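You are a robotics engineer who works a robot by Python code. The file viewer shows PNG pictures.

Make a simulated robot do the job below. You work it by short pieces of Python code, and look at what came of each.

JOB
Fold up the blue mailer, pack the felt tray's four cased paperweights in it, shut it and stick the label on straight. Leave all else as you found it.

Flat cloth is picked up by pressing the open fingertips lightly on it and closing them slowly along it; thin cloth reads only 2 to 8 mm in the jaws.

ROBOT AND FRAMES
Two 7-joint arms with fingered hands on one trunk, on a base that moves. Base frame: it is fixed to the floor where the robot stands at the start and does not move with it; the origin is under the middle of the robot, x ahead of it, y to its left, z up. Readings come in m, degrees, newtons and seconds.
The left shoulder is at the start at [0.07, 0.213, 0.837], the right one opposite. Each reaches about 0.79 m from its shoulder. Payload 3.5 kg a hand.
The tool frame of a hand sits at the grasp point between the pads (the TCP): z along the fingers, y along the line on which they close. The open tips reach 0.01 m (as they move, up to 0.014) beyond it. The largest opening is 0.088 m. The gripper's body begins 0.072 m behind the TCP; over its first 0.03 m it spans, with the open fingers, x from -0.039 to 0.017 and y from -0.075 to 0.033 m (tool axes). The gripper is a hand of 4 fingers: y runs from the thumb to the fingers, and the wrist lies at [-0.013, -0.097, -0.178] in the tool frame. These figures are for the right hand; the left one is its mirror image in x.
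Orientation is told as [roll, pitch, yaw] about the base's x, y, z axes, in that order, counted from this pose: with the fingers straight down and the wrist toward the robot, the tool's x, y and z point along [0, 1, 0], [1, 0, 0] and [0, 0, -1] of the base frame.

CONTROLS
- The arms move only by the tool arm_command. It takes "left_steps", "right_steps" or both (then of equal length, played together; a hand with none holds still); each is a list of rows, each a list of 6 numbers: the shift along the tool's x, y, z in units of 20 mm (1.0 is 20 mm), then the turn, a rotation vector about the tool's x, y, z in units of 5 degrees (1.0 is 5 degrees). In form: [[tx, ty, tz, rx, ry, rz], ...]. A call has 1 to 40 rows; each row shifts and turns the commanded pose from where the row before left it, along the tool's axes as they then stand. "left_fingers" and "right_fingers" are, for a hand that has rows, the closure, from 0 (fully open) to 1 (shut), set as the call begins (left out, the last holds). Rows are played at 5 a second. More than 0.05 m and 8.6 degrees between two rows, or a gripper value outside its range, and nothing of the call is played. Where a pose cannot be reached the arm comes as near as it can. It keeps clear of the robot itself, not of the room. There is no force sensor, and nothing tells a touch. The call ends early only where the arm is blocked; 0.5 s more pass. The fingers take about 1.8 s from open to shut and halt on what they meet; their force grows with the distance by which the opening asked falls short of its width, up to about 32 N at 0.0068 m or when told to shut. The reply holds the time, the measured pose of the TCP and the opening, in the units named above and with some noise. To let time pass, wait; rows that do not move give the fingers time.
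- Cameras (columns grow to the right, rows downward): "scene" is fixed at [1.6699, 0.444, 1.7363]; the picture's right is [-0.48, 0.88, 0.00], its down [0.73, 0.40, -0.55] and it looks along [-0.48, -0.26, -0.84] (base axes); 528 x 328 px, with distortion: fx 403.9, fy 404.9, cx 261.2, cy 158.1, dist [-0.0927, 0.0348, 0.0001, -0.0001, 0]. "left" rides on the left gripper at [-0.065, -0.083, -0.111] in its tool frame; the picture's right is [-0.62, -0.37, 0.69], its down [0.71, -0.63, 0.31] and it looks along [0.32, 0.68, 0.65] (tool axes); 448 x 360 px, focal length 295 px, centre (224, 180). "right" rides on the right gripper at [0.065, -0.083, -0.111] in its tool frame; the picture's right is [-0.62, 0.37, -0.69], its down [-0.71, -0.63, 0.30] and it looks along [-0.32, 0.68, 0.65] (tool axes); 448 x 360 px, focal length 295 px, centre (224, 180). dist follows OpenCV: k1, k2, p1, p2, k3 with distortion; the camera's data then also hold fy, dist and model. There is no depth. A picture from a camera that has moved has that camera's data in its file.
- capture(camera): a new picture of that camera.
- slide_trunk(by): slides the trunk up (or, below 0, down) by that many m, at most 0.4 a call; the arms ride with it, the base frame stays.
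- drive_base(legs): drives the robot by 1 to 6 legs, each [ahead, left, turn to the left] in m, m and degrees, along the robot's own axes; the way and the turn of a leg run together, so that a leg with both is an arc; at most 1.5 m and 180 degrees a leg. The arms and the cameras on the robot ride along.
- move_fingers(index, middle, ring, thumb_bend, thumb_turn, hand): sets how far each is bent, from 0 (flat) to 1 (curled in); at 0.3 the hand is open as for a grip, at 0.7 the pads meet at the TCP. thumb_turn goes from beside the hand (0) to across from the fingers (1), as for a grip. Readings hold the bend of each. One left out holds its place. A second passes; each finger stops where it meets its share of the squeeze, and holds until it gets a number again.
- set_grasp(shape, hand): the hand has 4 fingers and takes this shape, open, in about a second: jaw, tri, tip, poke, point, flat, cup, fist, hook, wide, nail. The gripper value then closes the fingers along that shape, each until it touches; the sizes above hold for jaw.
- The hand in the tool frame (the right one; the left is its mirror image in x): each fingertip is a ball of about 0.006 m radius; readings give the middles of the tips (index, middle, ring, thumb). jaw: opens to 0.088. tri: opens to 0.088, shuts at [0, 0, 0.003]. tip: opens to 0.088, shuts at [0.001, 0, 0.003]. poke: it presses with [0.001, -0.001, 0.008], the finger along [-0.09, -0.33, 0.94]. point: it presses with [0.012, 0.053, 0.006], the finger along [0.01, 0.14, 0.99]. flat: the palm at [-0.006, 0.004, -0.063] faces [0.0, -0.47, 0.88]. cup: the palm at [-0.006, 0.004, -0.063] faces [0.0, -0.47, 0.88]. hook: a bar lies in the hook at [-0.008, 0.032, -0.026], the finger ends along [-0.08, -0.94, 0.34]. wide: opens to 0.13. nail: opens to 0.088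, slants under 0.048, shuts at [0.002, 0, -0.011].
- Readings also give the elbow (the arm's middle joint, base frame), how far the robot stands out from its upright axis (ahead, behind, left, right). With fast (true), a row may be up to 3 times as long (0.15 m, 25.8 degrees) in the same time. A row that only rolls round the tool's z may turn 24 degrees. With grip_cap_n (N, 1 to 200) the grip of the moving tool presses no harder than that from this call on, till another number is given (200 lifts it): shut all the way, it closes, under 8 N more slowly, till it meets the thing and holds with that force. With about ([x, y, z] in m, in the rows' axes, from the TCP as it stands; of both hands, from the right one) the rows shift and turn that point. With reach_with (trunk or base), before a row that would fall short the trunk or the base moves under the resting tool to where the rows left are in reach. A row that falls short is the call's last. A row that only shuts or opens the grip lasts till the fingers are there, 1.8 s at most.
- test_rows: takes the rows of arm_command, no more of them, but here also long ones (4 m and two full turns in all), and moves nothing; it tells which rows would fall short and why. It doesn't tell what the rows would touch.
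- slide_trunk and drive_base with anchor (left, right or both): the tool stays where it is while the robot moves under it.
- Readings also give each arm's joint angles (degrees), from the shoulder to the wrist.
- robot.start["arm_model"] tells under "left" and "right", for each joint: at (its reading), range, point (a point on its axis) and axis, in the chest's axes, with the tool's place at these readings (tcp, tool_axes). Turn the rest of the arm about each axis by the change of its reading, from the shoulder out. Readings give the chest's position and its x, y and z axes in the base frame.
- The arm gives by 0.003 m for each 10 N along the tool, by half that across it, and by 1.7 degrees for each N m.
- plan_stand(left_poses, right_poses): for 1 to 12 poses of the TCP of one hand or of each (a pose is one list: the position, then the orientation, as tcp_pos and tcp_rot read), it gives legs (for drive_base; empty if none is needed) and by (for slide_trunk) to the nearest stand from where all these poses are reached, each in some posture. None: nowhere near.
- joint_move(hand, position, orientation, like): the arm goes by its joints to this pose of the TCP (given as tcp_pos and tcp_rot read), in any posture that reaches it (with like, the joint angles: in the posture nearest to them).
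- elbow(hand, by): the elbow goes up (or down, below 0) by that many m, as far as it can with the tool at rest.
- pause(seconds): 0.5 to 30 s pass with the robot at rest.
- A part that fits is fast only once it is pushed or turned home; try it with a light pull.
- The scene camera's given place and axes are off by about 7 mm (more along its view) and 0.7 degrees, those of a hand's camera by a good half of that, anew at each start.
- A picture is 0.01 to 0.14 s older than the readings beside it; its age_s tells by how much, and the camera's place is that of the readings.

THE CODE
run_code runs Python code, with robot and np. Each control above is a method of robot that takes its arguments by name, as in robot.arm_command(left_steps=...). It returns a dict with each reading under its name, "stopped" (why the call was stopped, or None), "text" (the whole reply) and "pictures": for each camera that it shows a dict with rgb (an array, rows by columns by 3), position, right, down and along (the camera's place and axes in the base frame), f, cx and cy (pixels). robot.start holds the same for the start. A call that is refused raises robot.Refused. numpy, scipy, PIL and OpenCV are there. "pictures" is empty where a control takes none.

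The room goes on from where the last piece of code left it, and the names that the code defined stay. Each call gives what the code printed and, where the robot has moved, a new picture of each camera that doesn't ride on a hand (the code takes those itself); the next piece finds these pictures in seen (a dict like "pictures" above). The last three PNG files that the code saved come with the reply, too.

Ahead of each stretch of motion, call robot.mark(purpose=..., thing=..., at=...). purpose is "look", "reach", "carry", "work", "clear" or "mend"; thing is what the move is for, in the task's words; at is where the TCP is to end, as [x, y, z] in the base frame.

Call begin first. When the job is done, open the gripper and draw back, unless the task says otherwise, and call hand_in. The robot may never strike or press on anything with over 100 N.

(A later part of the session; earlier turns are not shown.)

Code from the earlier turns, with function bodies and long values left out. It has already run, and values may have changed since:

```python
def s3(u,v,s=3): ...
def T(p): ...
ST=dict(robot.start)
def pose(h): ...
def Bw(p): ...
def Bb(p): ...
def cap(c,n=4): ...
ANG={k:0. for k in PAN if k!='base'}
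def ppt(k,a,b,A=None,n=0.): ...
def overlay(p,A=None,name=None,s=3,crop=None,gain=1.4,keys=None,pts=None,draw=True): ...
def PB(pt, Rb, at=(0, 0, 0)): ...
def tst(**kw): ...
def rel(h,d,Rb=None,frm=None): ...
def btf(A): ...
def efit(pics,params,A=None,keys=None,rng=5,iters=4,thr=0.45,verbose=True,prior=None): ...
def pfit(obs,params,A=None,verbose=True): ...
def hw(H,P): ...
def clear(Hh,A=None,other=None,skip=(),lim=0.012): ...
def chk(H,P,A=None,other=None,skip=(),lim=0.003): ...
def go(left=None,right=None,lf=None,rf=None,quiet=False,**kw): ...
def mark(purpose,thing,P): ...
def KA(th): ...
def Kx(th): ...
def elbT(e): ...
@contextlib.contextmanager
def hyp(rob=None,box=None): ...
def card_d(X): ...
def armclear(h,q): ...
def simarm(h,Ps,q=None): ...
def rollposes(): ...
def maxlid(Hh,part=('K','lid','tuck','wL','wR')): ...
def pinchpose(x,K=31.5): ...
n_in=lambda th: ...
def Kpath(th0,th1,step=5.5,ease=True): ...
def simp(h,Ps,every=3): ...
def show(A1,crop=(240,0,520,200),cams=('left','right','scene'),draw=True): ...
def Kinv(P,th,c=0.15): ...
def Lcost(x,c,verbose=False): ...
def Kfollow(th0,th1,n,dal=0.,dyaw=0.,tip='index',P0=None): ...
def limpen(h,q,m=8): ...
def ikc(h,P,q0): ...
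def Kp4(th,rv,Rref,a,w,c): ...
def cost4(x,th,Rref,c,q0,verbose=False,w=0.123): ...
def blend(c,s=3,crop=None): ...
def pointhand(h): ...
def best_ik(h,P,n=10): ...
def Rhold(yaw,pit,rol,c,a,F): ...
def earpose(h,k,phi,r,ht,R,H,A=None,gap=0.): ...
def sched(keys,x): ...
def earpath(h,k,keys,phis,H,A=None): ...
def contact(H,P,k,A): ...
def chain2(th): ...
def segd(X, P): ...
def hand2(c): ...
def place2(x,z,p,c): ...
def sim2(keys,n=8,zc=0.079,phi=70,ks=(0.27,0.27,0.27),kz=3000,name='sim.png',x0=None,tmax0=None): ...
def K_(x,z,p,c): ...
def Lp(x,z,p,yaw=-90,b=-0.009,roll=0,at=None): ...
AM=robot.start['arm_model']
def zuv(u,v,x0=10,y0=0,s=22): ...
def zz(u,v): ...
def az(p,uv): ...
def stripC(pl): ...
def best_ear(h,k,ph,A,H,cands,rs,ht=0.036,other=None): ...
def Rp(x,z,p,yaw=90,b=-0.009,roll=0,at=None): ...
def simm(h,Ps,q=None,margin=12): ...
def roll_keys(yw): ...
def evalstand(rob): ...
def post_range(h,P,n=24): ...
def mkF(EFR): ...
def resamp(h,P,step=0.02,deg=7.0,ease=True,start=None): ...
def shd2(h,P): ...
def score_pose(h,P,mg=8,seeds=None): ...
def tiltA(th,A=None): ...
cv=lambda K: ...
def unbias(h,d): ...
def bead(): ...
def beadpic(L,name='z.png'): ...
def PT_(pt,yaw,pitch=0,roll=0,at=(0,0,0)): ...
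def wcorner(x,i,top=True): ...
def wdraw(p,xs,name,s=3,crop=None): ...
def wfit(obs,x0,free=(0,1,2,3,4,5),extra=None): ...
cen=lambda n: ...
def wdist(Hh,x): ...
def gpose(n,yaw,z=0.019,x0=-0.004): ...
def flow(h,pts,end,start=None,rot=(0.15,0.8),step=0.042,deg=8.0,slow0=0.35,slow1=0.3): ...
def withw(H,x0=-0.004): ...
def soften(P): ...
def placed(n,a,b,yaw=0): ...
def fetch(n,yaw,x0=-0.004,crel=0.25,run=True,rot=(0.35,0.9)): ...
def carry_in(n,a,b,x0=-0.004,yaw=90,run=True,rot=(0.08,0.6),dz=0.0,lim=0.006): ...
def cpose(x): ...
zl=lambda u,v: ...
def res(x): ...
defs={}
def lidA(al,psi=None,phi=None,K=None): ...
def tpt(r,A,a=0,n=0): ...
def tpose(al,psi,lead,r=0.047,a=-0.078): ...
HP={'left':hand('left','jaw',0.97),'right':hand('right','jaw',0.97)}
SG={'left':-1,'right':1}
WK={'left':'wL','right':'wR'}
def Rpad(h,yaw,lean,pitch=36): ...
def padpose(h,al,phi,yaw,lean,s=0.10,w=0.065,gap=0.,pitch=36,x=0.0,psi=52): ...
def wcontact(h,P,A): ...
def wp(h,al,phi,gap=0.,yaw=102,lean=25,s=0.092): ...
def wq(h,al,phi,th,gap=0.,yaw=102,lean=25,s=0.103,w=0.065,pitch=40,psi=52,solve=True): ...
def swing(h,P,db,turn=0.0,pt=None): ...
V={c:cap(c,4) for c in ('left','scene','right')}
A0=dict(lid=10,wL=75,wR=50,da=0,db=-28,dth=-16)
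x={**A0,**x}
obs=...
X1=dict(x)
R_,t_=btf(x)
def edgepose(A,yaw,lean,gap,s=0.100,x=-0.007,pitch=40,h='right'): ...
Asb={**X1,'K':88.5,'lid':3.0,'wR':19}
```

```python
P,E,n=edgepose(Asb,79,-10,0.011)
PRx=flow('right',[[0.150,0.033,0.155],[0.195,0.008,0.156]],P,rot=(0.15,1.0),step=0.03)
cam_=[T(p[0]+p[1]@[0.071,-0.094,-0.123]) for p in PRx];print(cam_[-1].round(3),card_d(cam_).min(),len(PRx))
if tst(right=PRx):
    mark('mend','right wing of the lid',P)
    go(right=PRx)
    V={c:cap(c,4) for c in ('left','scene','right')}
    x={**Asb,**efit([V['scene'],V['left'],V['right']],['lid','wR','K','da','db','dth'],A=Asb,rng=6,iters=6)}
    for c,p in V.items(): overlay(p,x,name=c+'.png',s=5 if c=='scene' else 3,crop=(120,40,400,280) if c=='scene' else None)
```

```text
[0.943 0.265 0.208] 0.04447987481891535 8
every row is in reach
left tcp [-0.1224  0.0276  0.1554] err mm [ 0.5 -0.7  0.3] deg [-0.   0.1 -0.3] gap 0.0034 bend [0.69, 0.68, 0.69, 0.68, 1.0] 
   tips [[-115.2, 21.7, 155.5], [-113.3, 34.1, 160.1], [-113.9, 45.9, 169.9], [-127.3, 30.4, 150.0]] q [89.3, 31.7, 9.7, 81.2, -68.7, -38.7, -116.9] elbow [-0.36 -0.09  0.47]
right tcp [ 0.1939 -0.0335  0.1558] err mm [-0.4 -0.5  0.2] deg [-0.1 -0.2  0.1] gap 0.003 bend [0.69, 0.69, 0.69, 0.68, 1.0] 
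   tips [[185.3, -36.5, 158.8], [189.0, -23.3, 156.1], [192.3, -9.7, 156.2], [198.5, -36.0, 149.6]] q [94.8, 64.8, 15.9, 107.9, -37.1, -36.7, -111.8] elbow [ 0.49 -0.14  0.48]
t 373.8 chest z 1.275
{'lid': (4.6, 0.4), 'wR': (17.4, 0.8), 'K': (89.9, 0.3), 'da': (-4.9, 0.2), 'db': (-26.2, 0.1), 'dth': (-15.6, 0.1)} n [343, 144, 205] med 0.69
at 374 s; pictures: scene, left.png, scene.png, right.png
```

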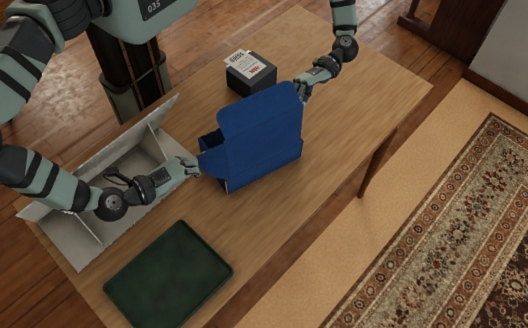

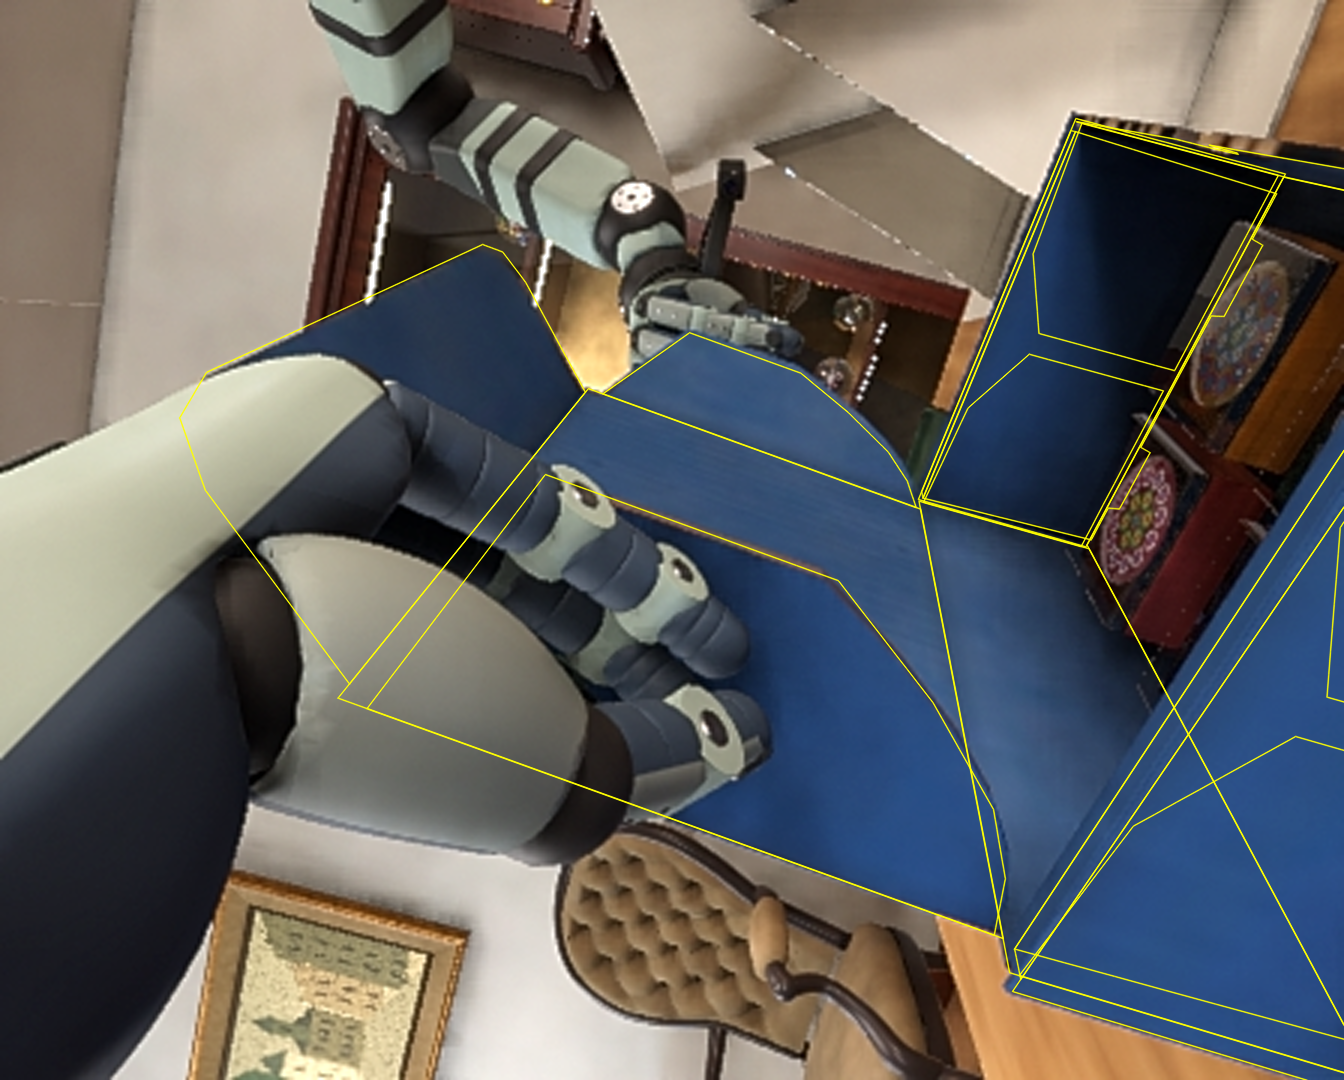

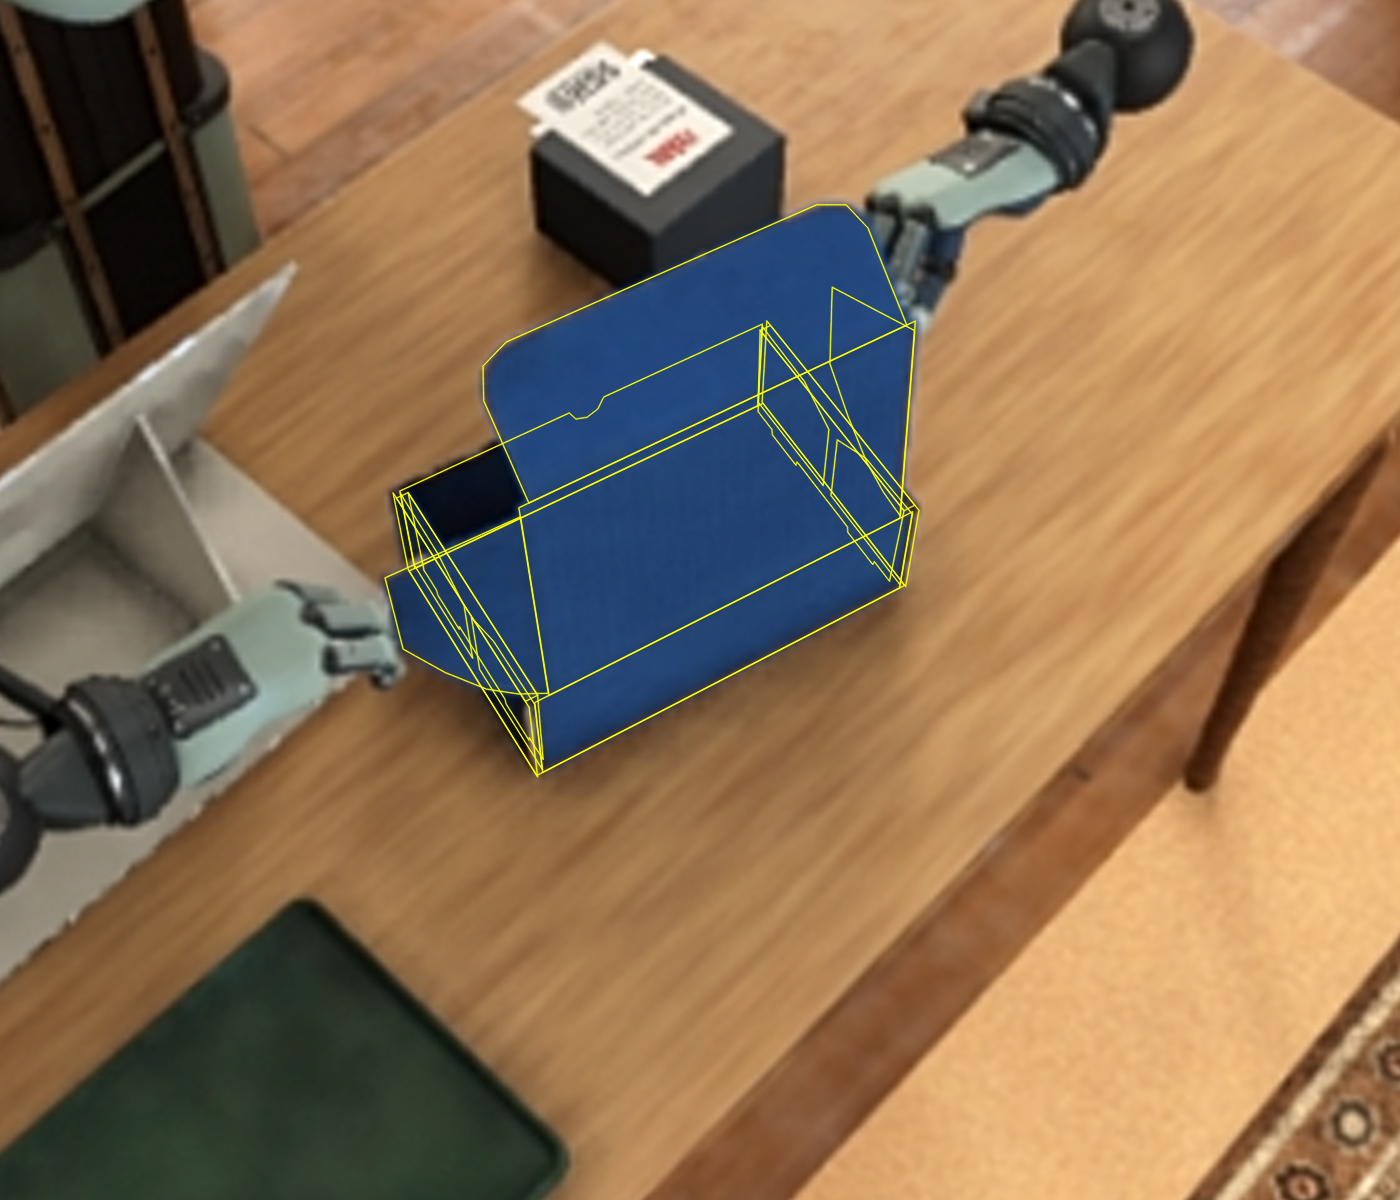

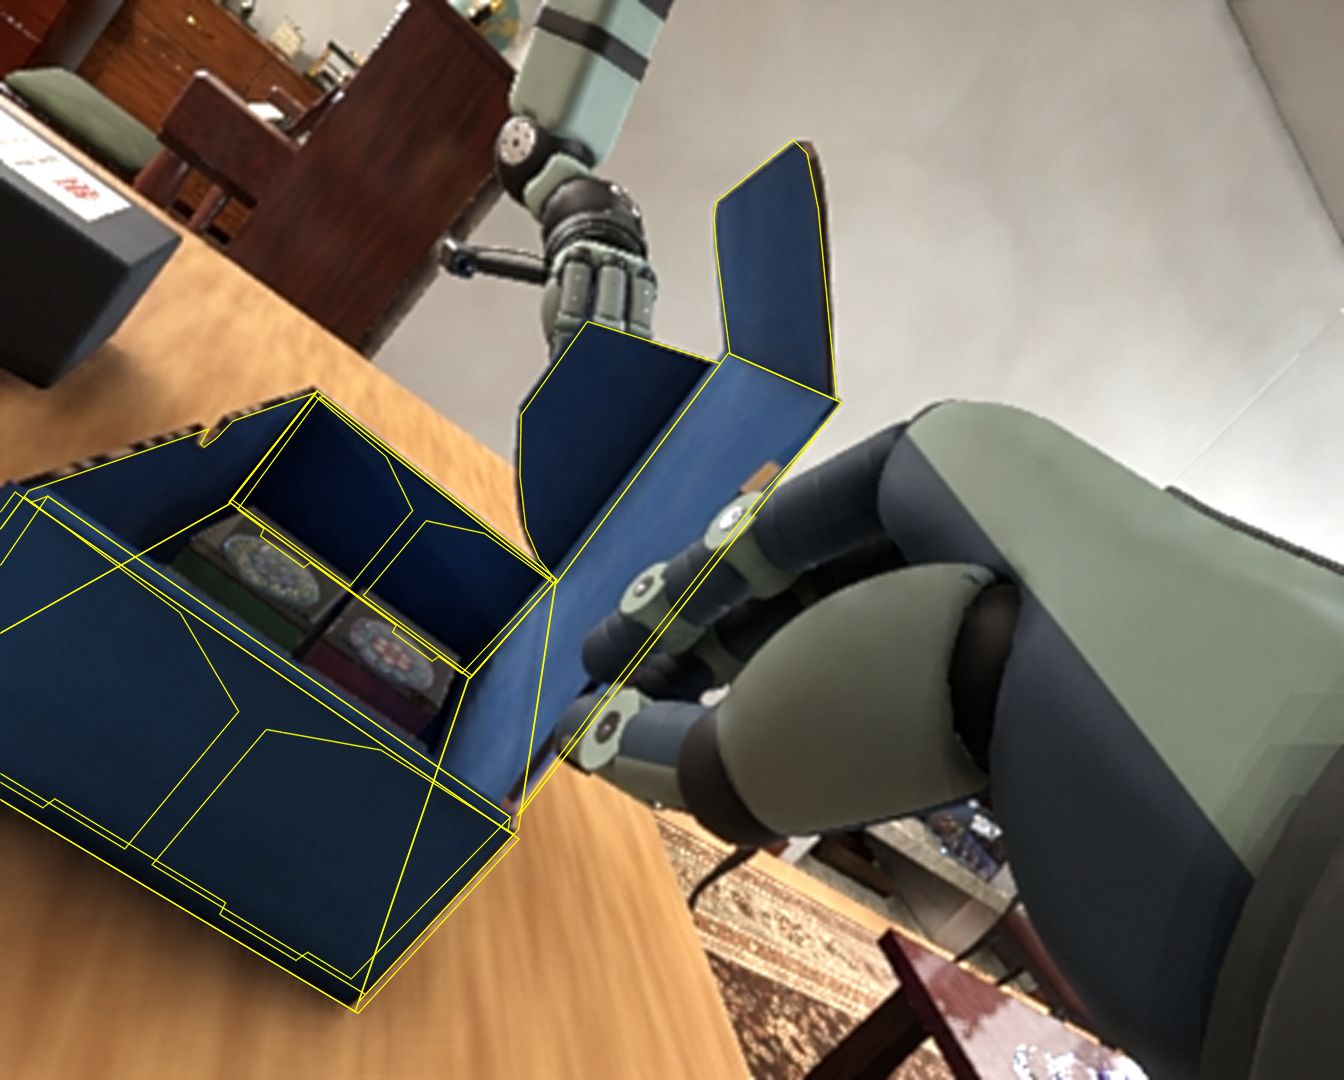

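```python
X2=dict(x);X2['wL']=90
PIV=ppt('wL',-0.157,0.251,{**ANG,**X2},0);print(PIV)
def about(dth,phi,X=X2,piv=PIV,wL=None):
    A={**ANG,**X,'dth':dth,'wR':phi,'da':0,'db':0}
    if wL: A['wL']=wL
    d=piv-ppt('wL',-0.157,0.251,A,0);A['da']=d[0]*1e3;A['db']=d[1]*1e3;return A
p,R=pose('right');E=ppt('wR',0.172,0.251,{**ANG,**X2},0);print('edge in tool',R.T@(Bw(E)-p))
SQ=[(-15.6,17.4,79),(-15,33,79),(-12,50,79),(-8,65,79),(-4,80,82),(-1,92,89),(0,97,94)]
ER=[]
for dth,phi,yw in SQ:
    A=about(dth,phi);P,E,n=edgepose(A,yw,-10,0.0,x=-0.006);ER.append(P);print(dth,phi,E.round(3),Bb(P[0]).round(3),[str(v) for v in wcontact('right',P,A)],round(A['da'],1),round(A['db'],1))
Pa=resamp('right',ER[:3],step=0.007,ease=False);print(len(Pa))
go(right=Pa)
V={c:cap(c,4) for c in ('left','scene','right')}
A=about(-12,50);x={**A,**efit([V['scene']],['da','db','dth','lid'],A=A,rng=8,iters=6)}
x.update(efit([V['scene'],V['left'],V['right']],['lid','wR','K','da','db','dth'],A=x,rng=6,iters=6))
for c,p in V.items(): overlay(p,x,name=c+'.png',s=5 if c=='scene' else 3,crop=(120,40,400,280) if c=='scene' else None)
```

```text
[-0.10298622  0.02043377  0.17206517]
edge in tool [-0.00131389  0.03080458 -0.00030918]
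-15.6 17.4 [ 0.171 -0.024  0.174] [ 0.182 -0.036  0.155] ['middle', 'w', '0.071', 's', '0.094', 'd', '-1.8'] -4.9 -26.2
-15 33 [ 0.16  -0.035  0.173] [ 0.171 -0.047  0.153] ['middle', 'w', '0.07', 's', '0.094', 'd', '-2.1'] -4.4 -25.2
-12 50 [ 0.147 -0.033  0.172] [ 0.158 -0.044  0.152] ['middle', 'w', '0.068', 's', '0.094', 'd', '-2.3'] -2.2 -20.0
-8 65 [ 0.135 -0.022  0.171] [ 0.146 -0.034  0.152] ['middle', 'w', '0.068', 's', '0.09', 'd', '-2.3'] 0.4 -12.8
-4 80 [ 0.121 -0.009  0.171] [ 0.132 -0.021  0.151] ['middle', 'w', '0.067', 's', '0.085', 'd', '-2.6'] 2.5 -5.5
-1 92 [0.108 0.002 0.171] [ 0.121 -0.008  0.151] ['middle', 'w', '0.067', 's', '0.081', 'd', '-3.1'] 3.7 0.0
0 97 [0.103 0.006 0.171] [ 0.116 -0.003  0.151] ['ring', 'w', '0.053', 's', '0.077', 'd', '-4.2'] 4.0 1.9
6
left tcp [-0.1215  0.0284  0.1542] err mm [ 1.4  0.1 -0.9] deg [-0.   0.1 -0.3] gap 0.0033 bend [0.69, 0.7, 0.69, 0.68, 1.0] 
   tips [[-114.3, 22.5, 154.3], [-112.9, 35.2, 159.9], [-113.0, 46.7, 168.7], [-126.4, 31.2, 148.8]] q [89.3, 31.7, 9.7, 81.2, -68.7, -38.7, -116.9] elbow [-0.36 -0.09  0.47]
right tcp [ 0.1586 -0.046   0.1504] err mm [ 0.2 -1.5 -1.8] deg [-0.2 -0.3 -0.2] gap 0.003 bend [0.7, 0.7, 0.69, 0.68, 1.0] 
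   tips [[151.0, -49.3, 152.2], [153.9, -35.0, 150.1], [157.1, -22.2, 150.8], [163.2, -48.6, 144.2]] q [90.9, 60.8, 17.7, 111.9, -38.4, -29.7, -114.2] elbow [ 0.48 -0.12  0.47]
t 375.5 chest z 1.2749
{'da': (-6.1, 0.3), 'db': (-26.3, 0.2), 'dth': (-14.7, 0.2), 'lid': (3.5, 0.2)} n [345] med 0.26
{'lid': (1.9, 0.3), 'wR': (42.9, 0.7), 'K': (90.9, 0.2), 'da': (-7.9, 0.2), 'db': (-25.0, 0.2), 'dth': (-15.4, 0.1)} n [344, 140, 230] med 0.72
at 375 s; pictures: scene, left.png, scene.png, right.png
```

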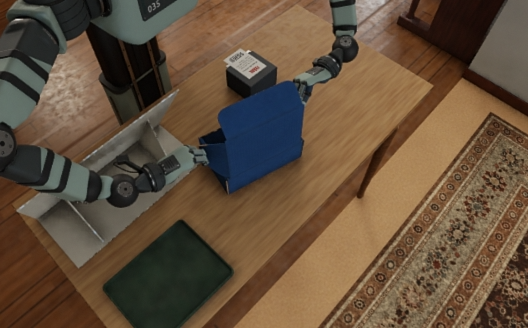

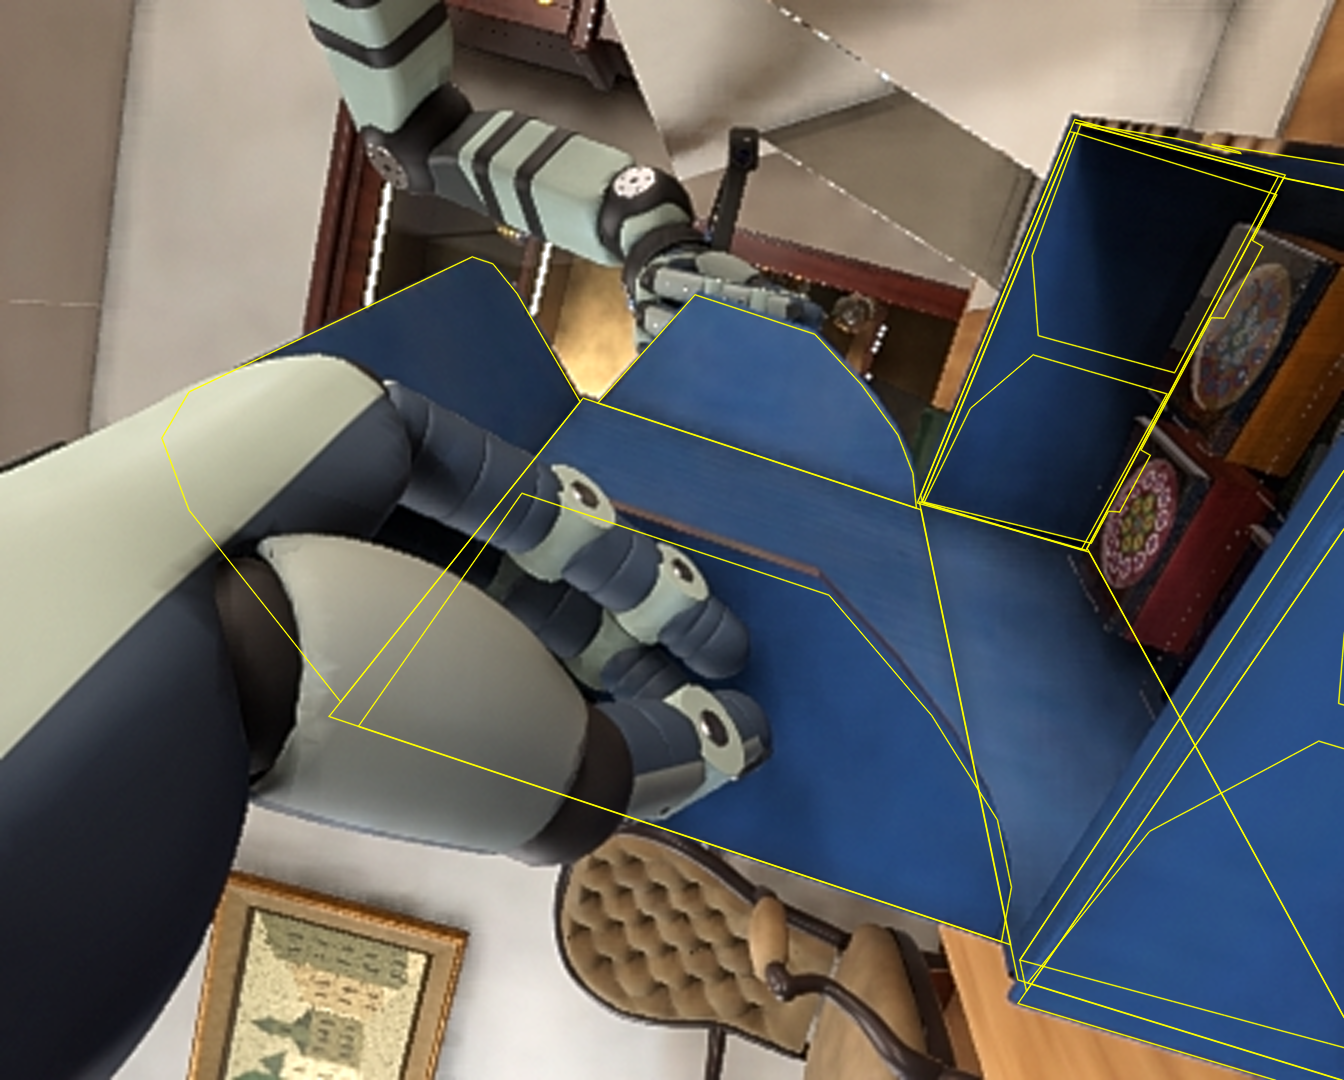

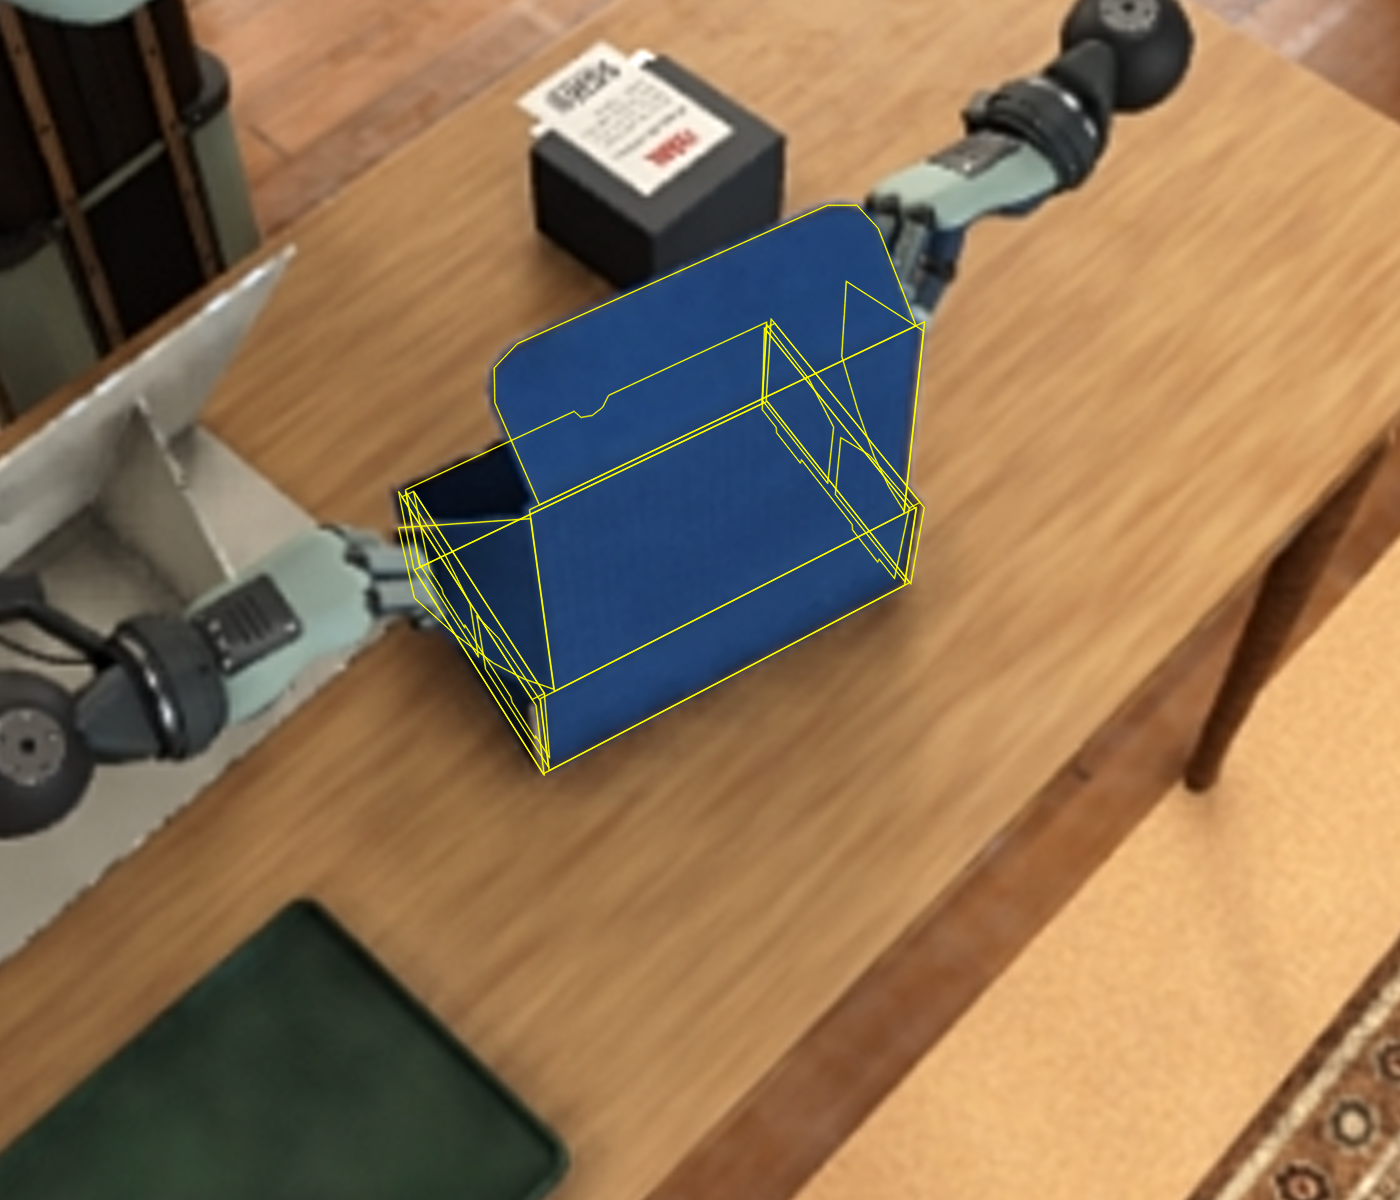

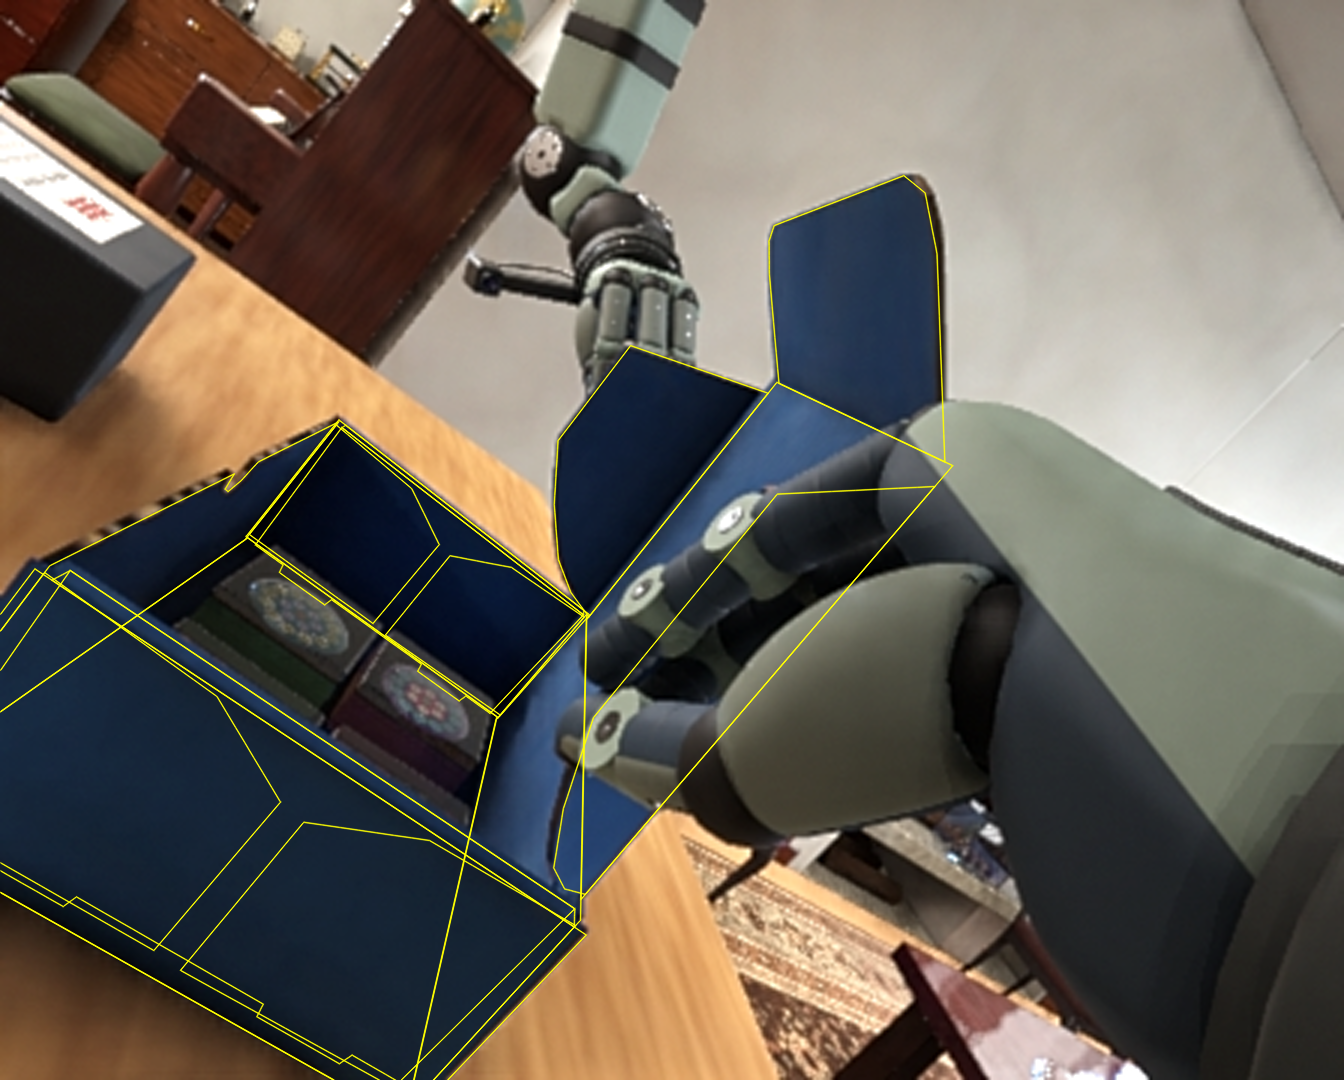

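```python
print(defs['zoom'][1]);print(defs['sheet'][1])
from PIL import Image
a=robot.start['pictures']['scene']['rgb'];b=V['scene']['rgb']
def cr(im,box,s=4): return np.array(Image.fromarray(np.uint8(im)).crop(box).resize(((box[2]-box[0])*s,(box[3]-box[1])*s),Image.BICUBIC))
Image.fromarray(np.hstack([cr(a,(0,80,220,280)),cr(b,(0,80,220,280))])).save('card.png')
Image.fromarray(cr(V['left']['rgb'],(150,0,400,130),6)).save('l2.png')
p,R=pose('right');print(T(p+R@[0.065,-0.083,-0.111]),T(p+R@[0.071,-0.094,-0.123]),T(p+R@[-0.013,-0.097,-0.178]),T(ST['right_elbow']),armclear('right',np.array(ST['right_joint angles'])))
```

```text
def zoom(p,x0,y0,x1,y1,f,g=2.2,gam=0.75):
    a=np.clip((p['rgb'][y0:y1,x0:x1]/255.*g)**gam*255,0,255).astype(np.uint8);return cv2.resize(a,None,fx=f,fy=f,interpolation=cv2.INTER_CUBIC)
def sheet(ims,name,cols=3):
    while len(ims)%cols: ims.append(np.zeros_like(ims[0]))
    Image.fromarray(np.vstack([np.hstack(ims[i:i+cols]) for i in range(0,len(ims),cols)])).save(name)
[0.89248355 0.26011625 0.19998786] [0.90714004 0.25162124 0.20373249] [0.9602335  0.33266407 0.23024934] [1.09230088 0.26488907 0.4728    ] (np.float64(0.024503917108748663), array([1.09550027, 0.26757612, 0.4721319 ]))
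at 375 s; pictures: card.png, l2.png
```

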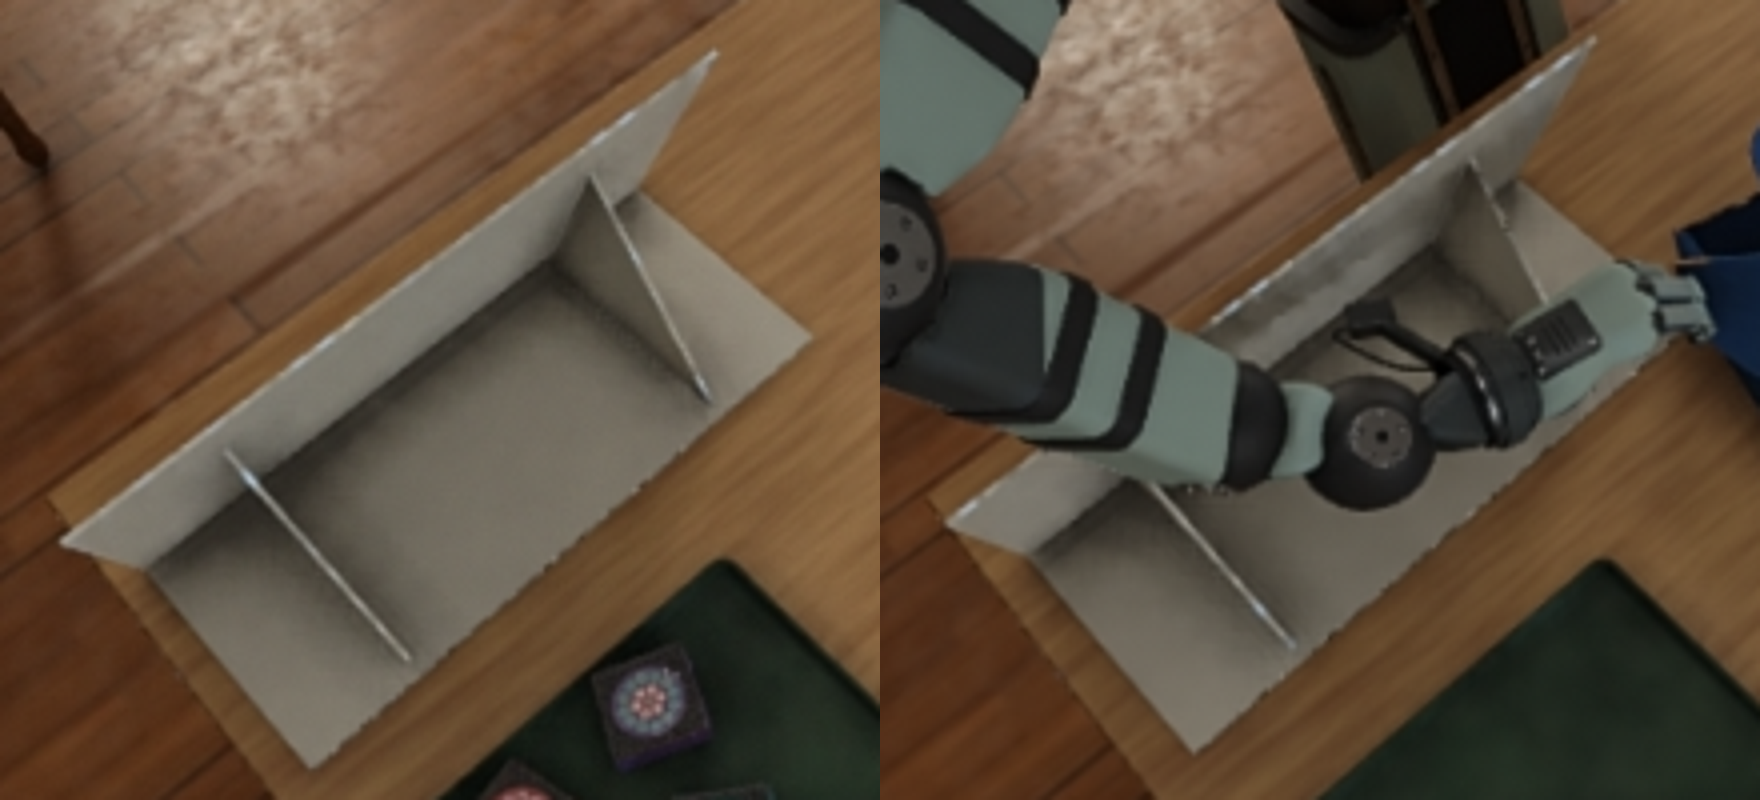

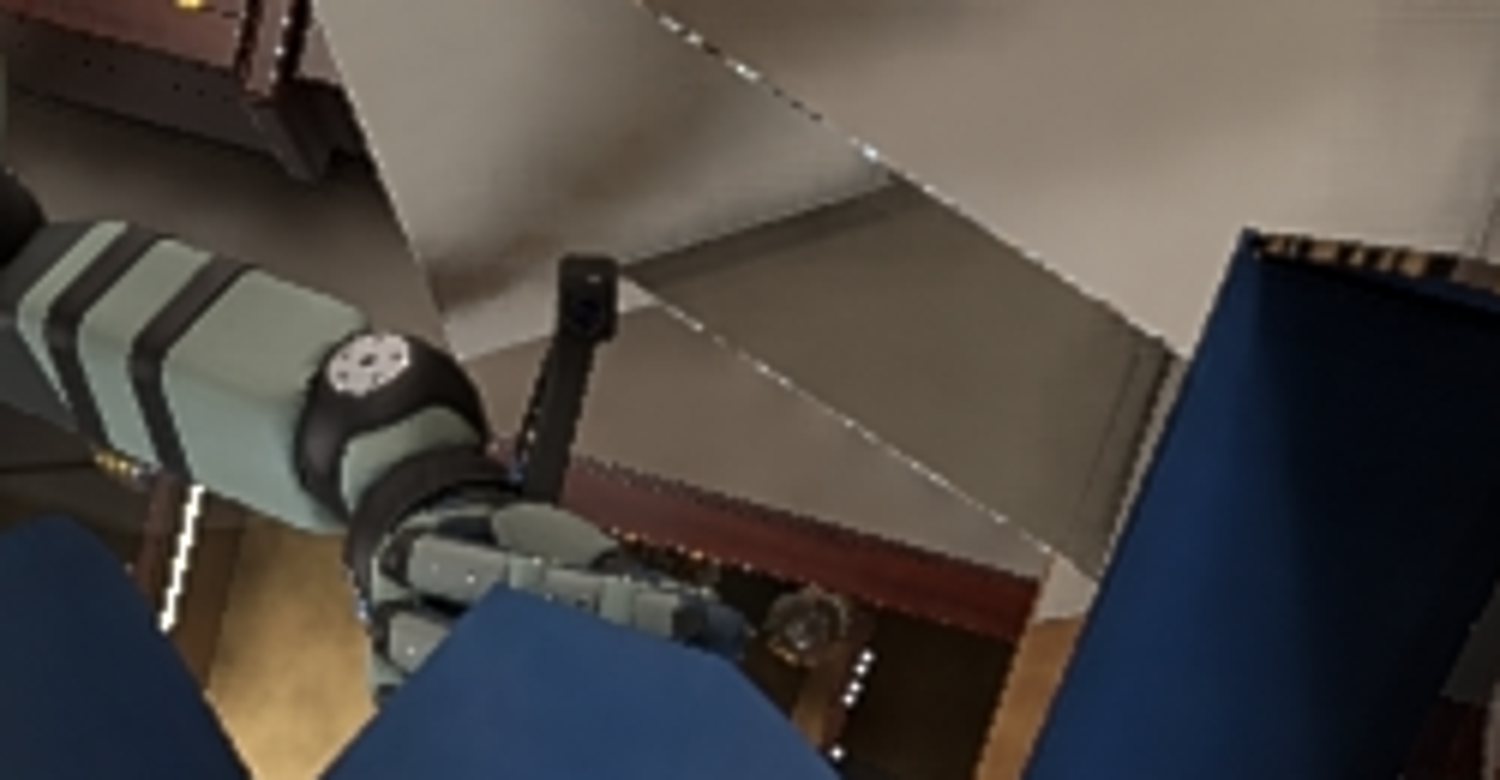

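```python
Pa=resamp('right',[rel('right',[0,0.002,0],frm=ER[3]),rel('right',[0,0.004,0],frm=ER[4])],step=0.008,ease=False);print(len(Pa))
go(right=Pa)
V={c:cap(c,4) for c in ('left','scene','right')}
A=about(-6,76);A['lid']=0;x={**A,**efit([V['scene']],['da','db','dth','lid'],A=A,rng=10,iters=8)}
x.update(efit([V['scene'],V['left'],V['right']],['lid','wR','K','da','db','dth'],A=x,rng=6,iters=6))
for c,p in V.items(): overlay(p,x,name=c+'.png',s=5 if c=='scene' else 3,crop=(120,40,400,280) if c=='scene' else None)
```

```text
5
left tcp [-0.1224  0.0279  0.1539] err mm [ 0.5 -0.5 -1.2] deg [-0.   0.1 -0.3] gap 0.0032 bend [0.69, 0.68, 0.69, 0.68, 1.0] 
   tips [[-115.2, 21.9, 154.0], [-112.9, 35.0, 158.5], [-114.2, 45.9, 167.7], [-127.2, 30.6, 148.5]] q [89.3, 31.7, 9.6, 81.3, -68.7, -38.7, -117.0] elbow [-0.36 -0.09  0.47]
right tcp [ 0.1336 -0.0156  0.1487] err mm [ 1.3  0.9 -2.3] deg [-0.3 -0.  -0.2] gap 0.0026 bend [0.66, 0.69, 0.69, 0.68, 1.0] 
   tips [[123.2, -18.9, 151.7], [127.8, -4.3, 149.6], [131.0, 8.0, 149.1], [138.3, -17.9, 142.4]] q [87.9, 54.2, 23.7, 106.2, -39.4, -29.8, -108.2] elbow [ 0.46 -0.09  0.46]
t 377.0 chest z 1.275
{'da': (-12.9, 0.4), 'db': (-10.8, 0.2), 'dth': (-7.8, 0.2), 'lid': (0.3, 0.1)} n [348] med 0.42
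{'lid': (-1.2, 0.2), 'wR': (82.8, 2.6), 'K': (91.1, 0.2), 'da': (-15.1, 0.1), 'db': (-9.4, 0.1), 'dth': (-8.1, 0.1)} n [325, 133, 246] med 0.75
at 377 s; pictures: scene, left.png, scene.png, right.png
```

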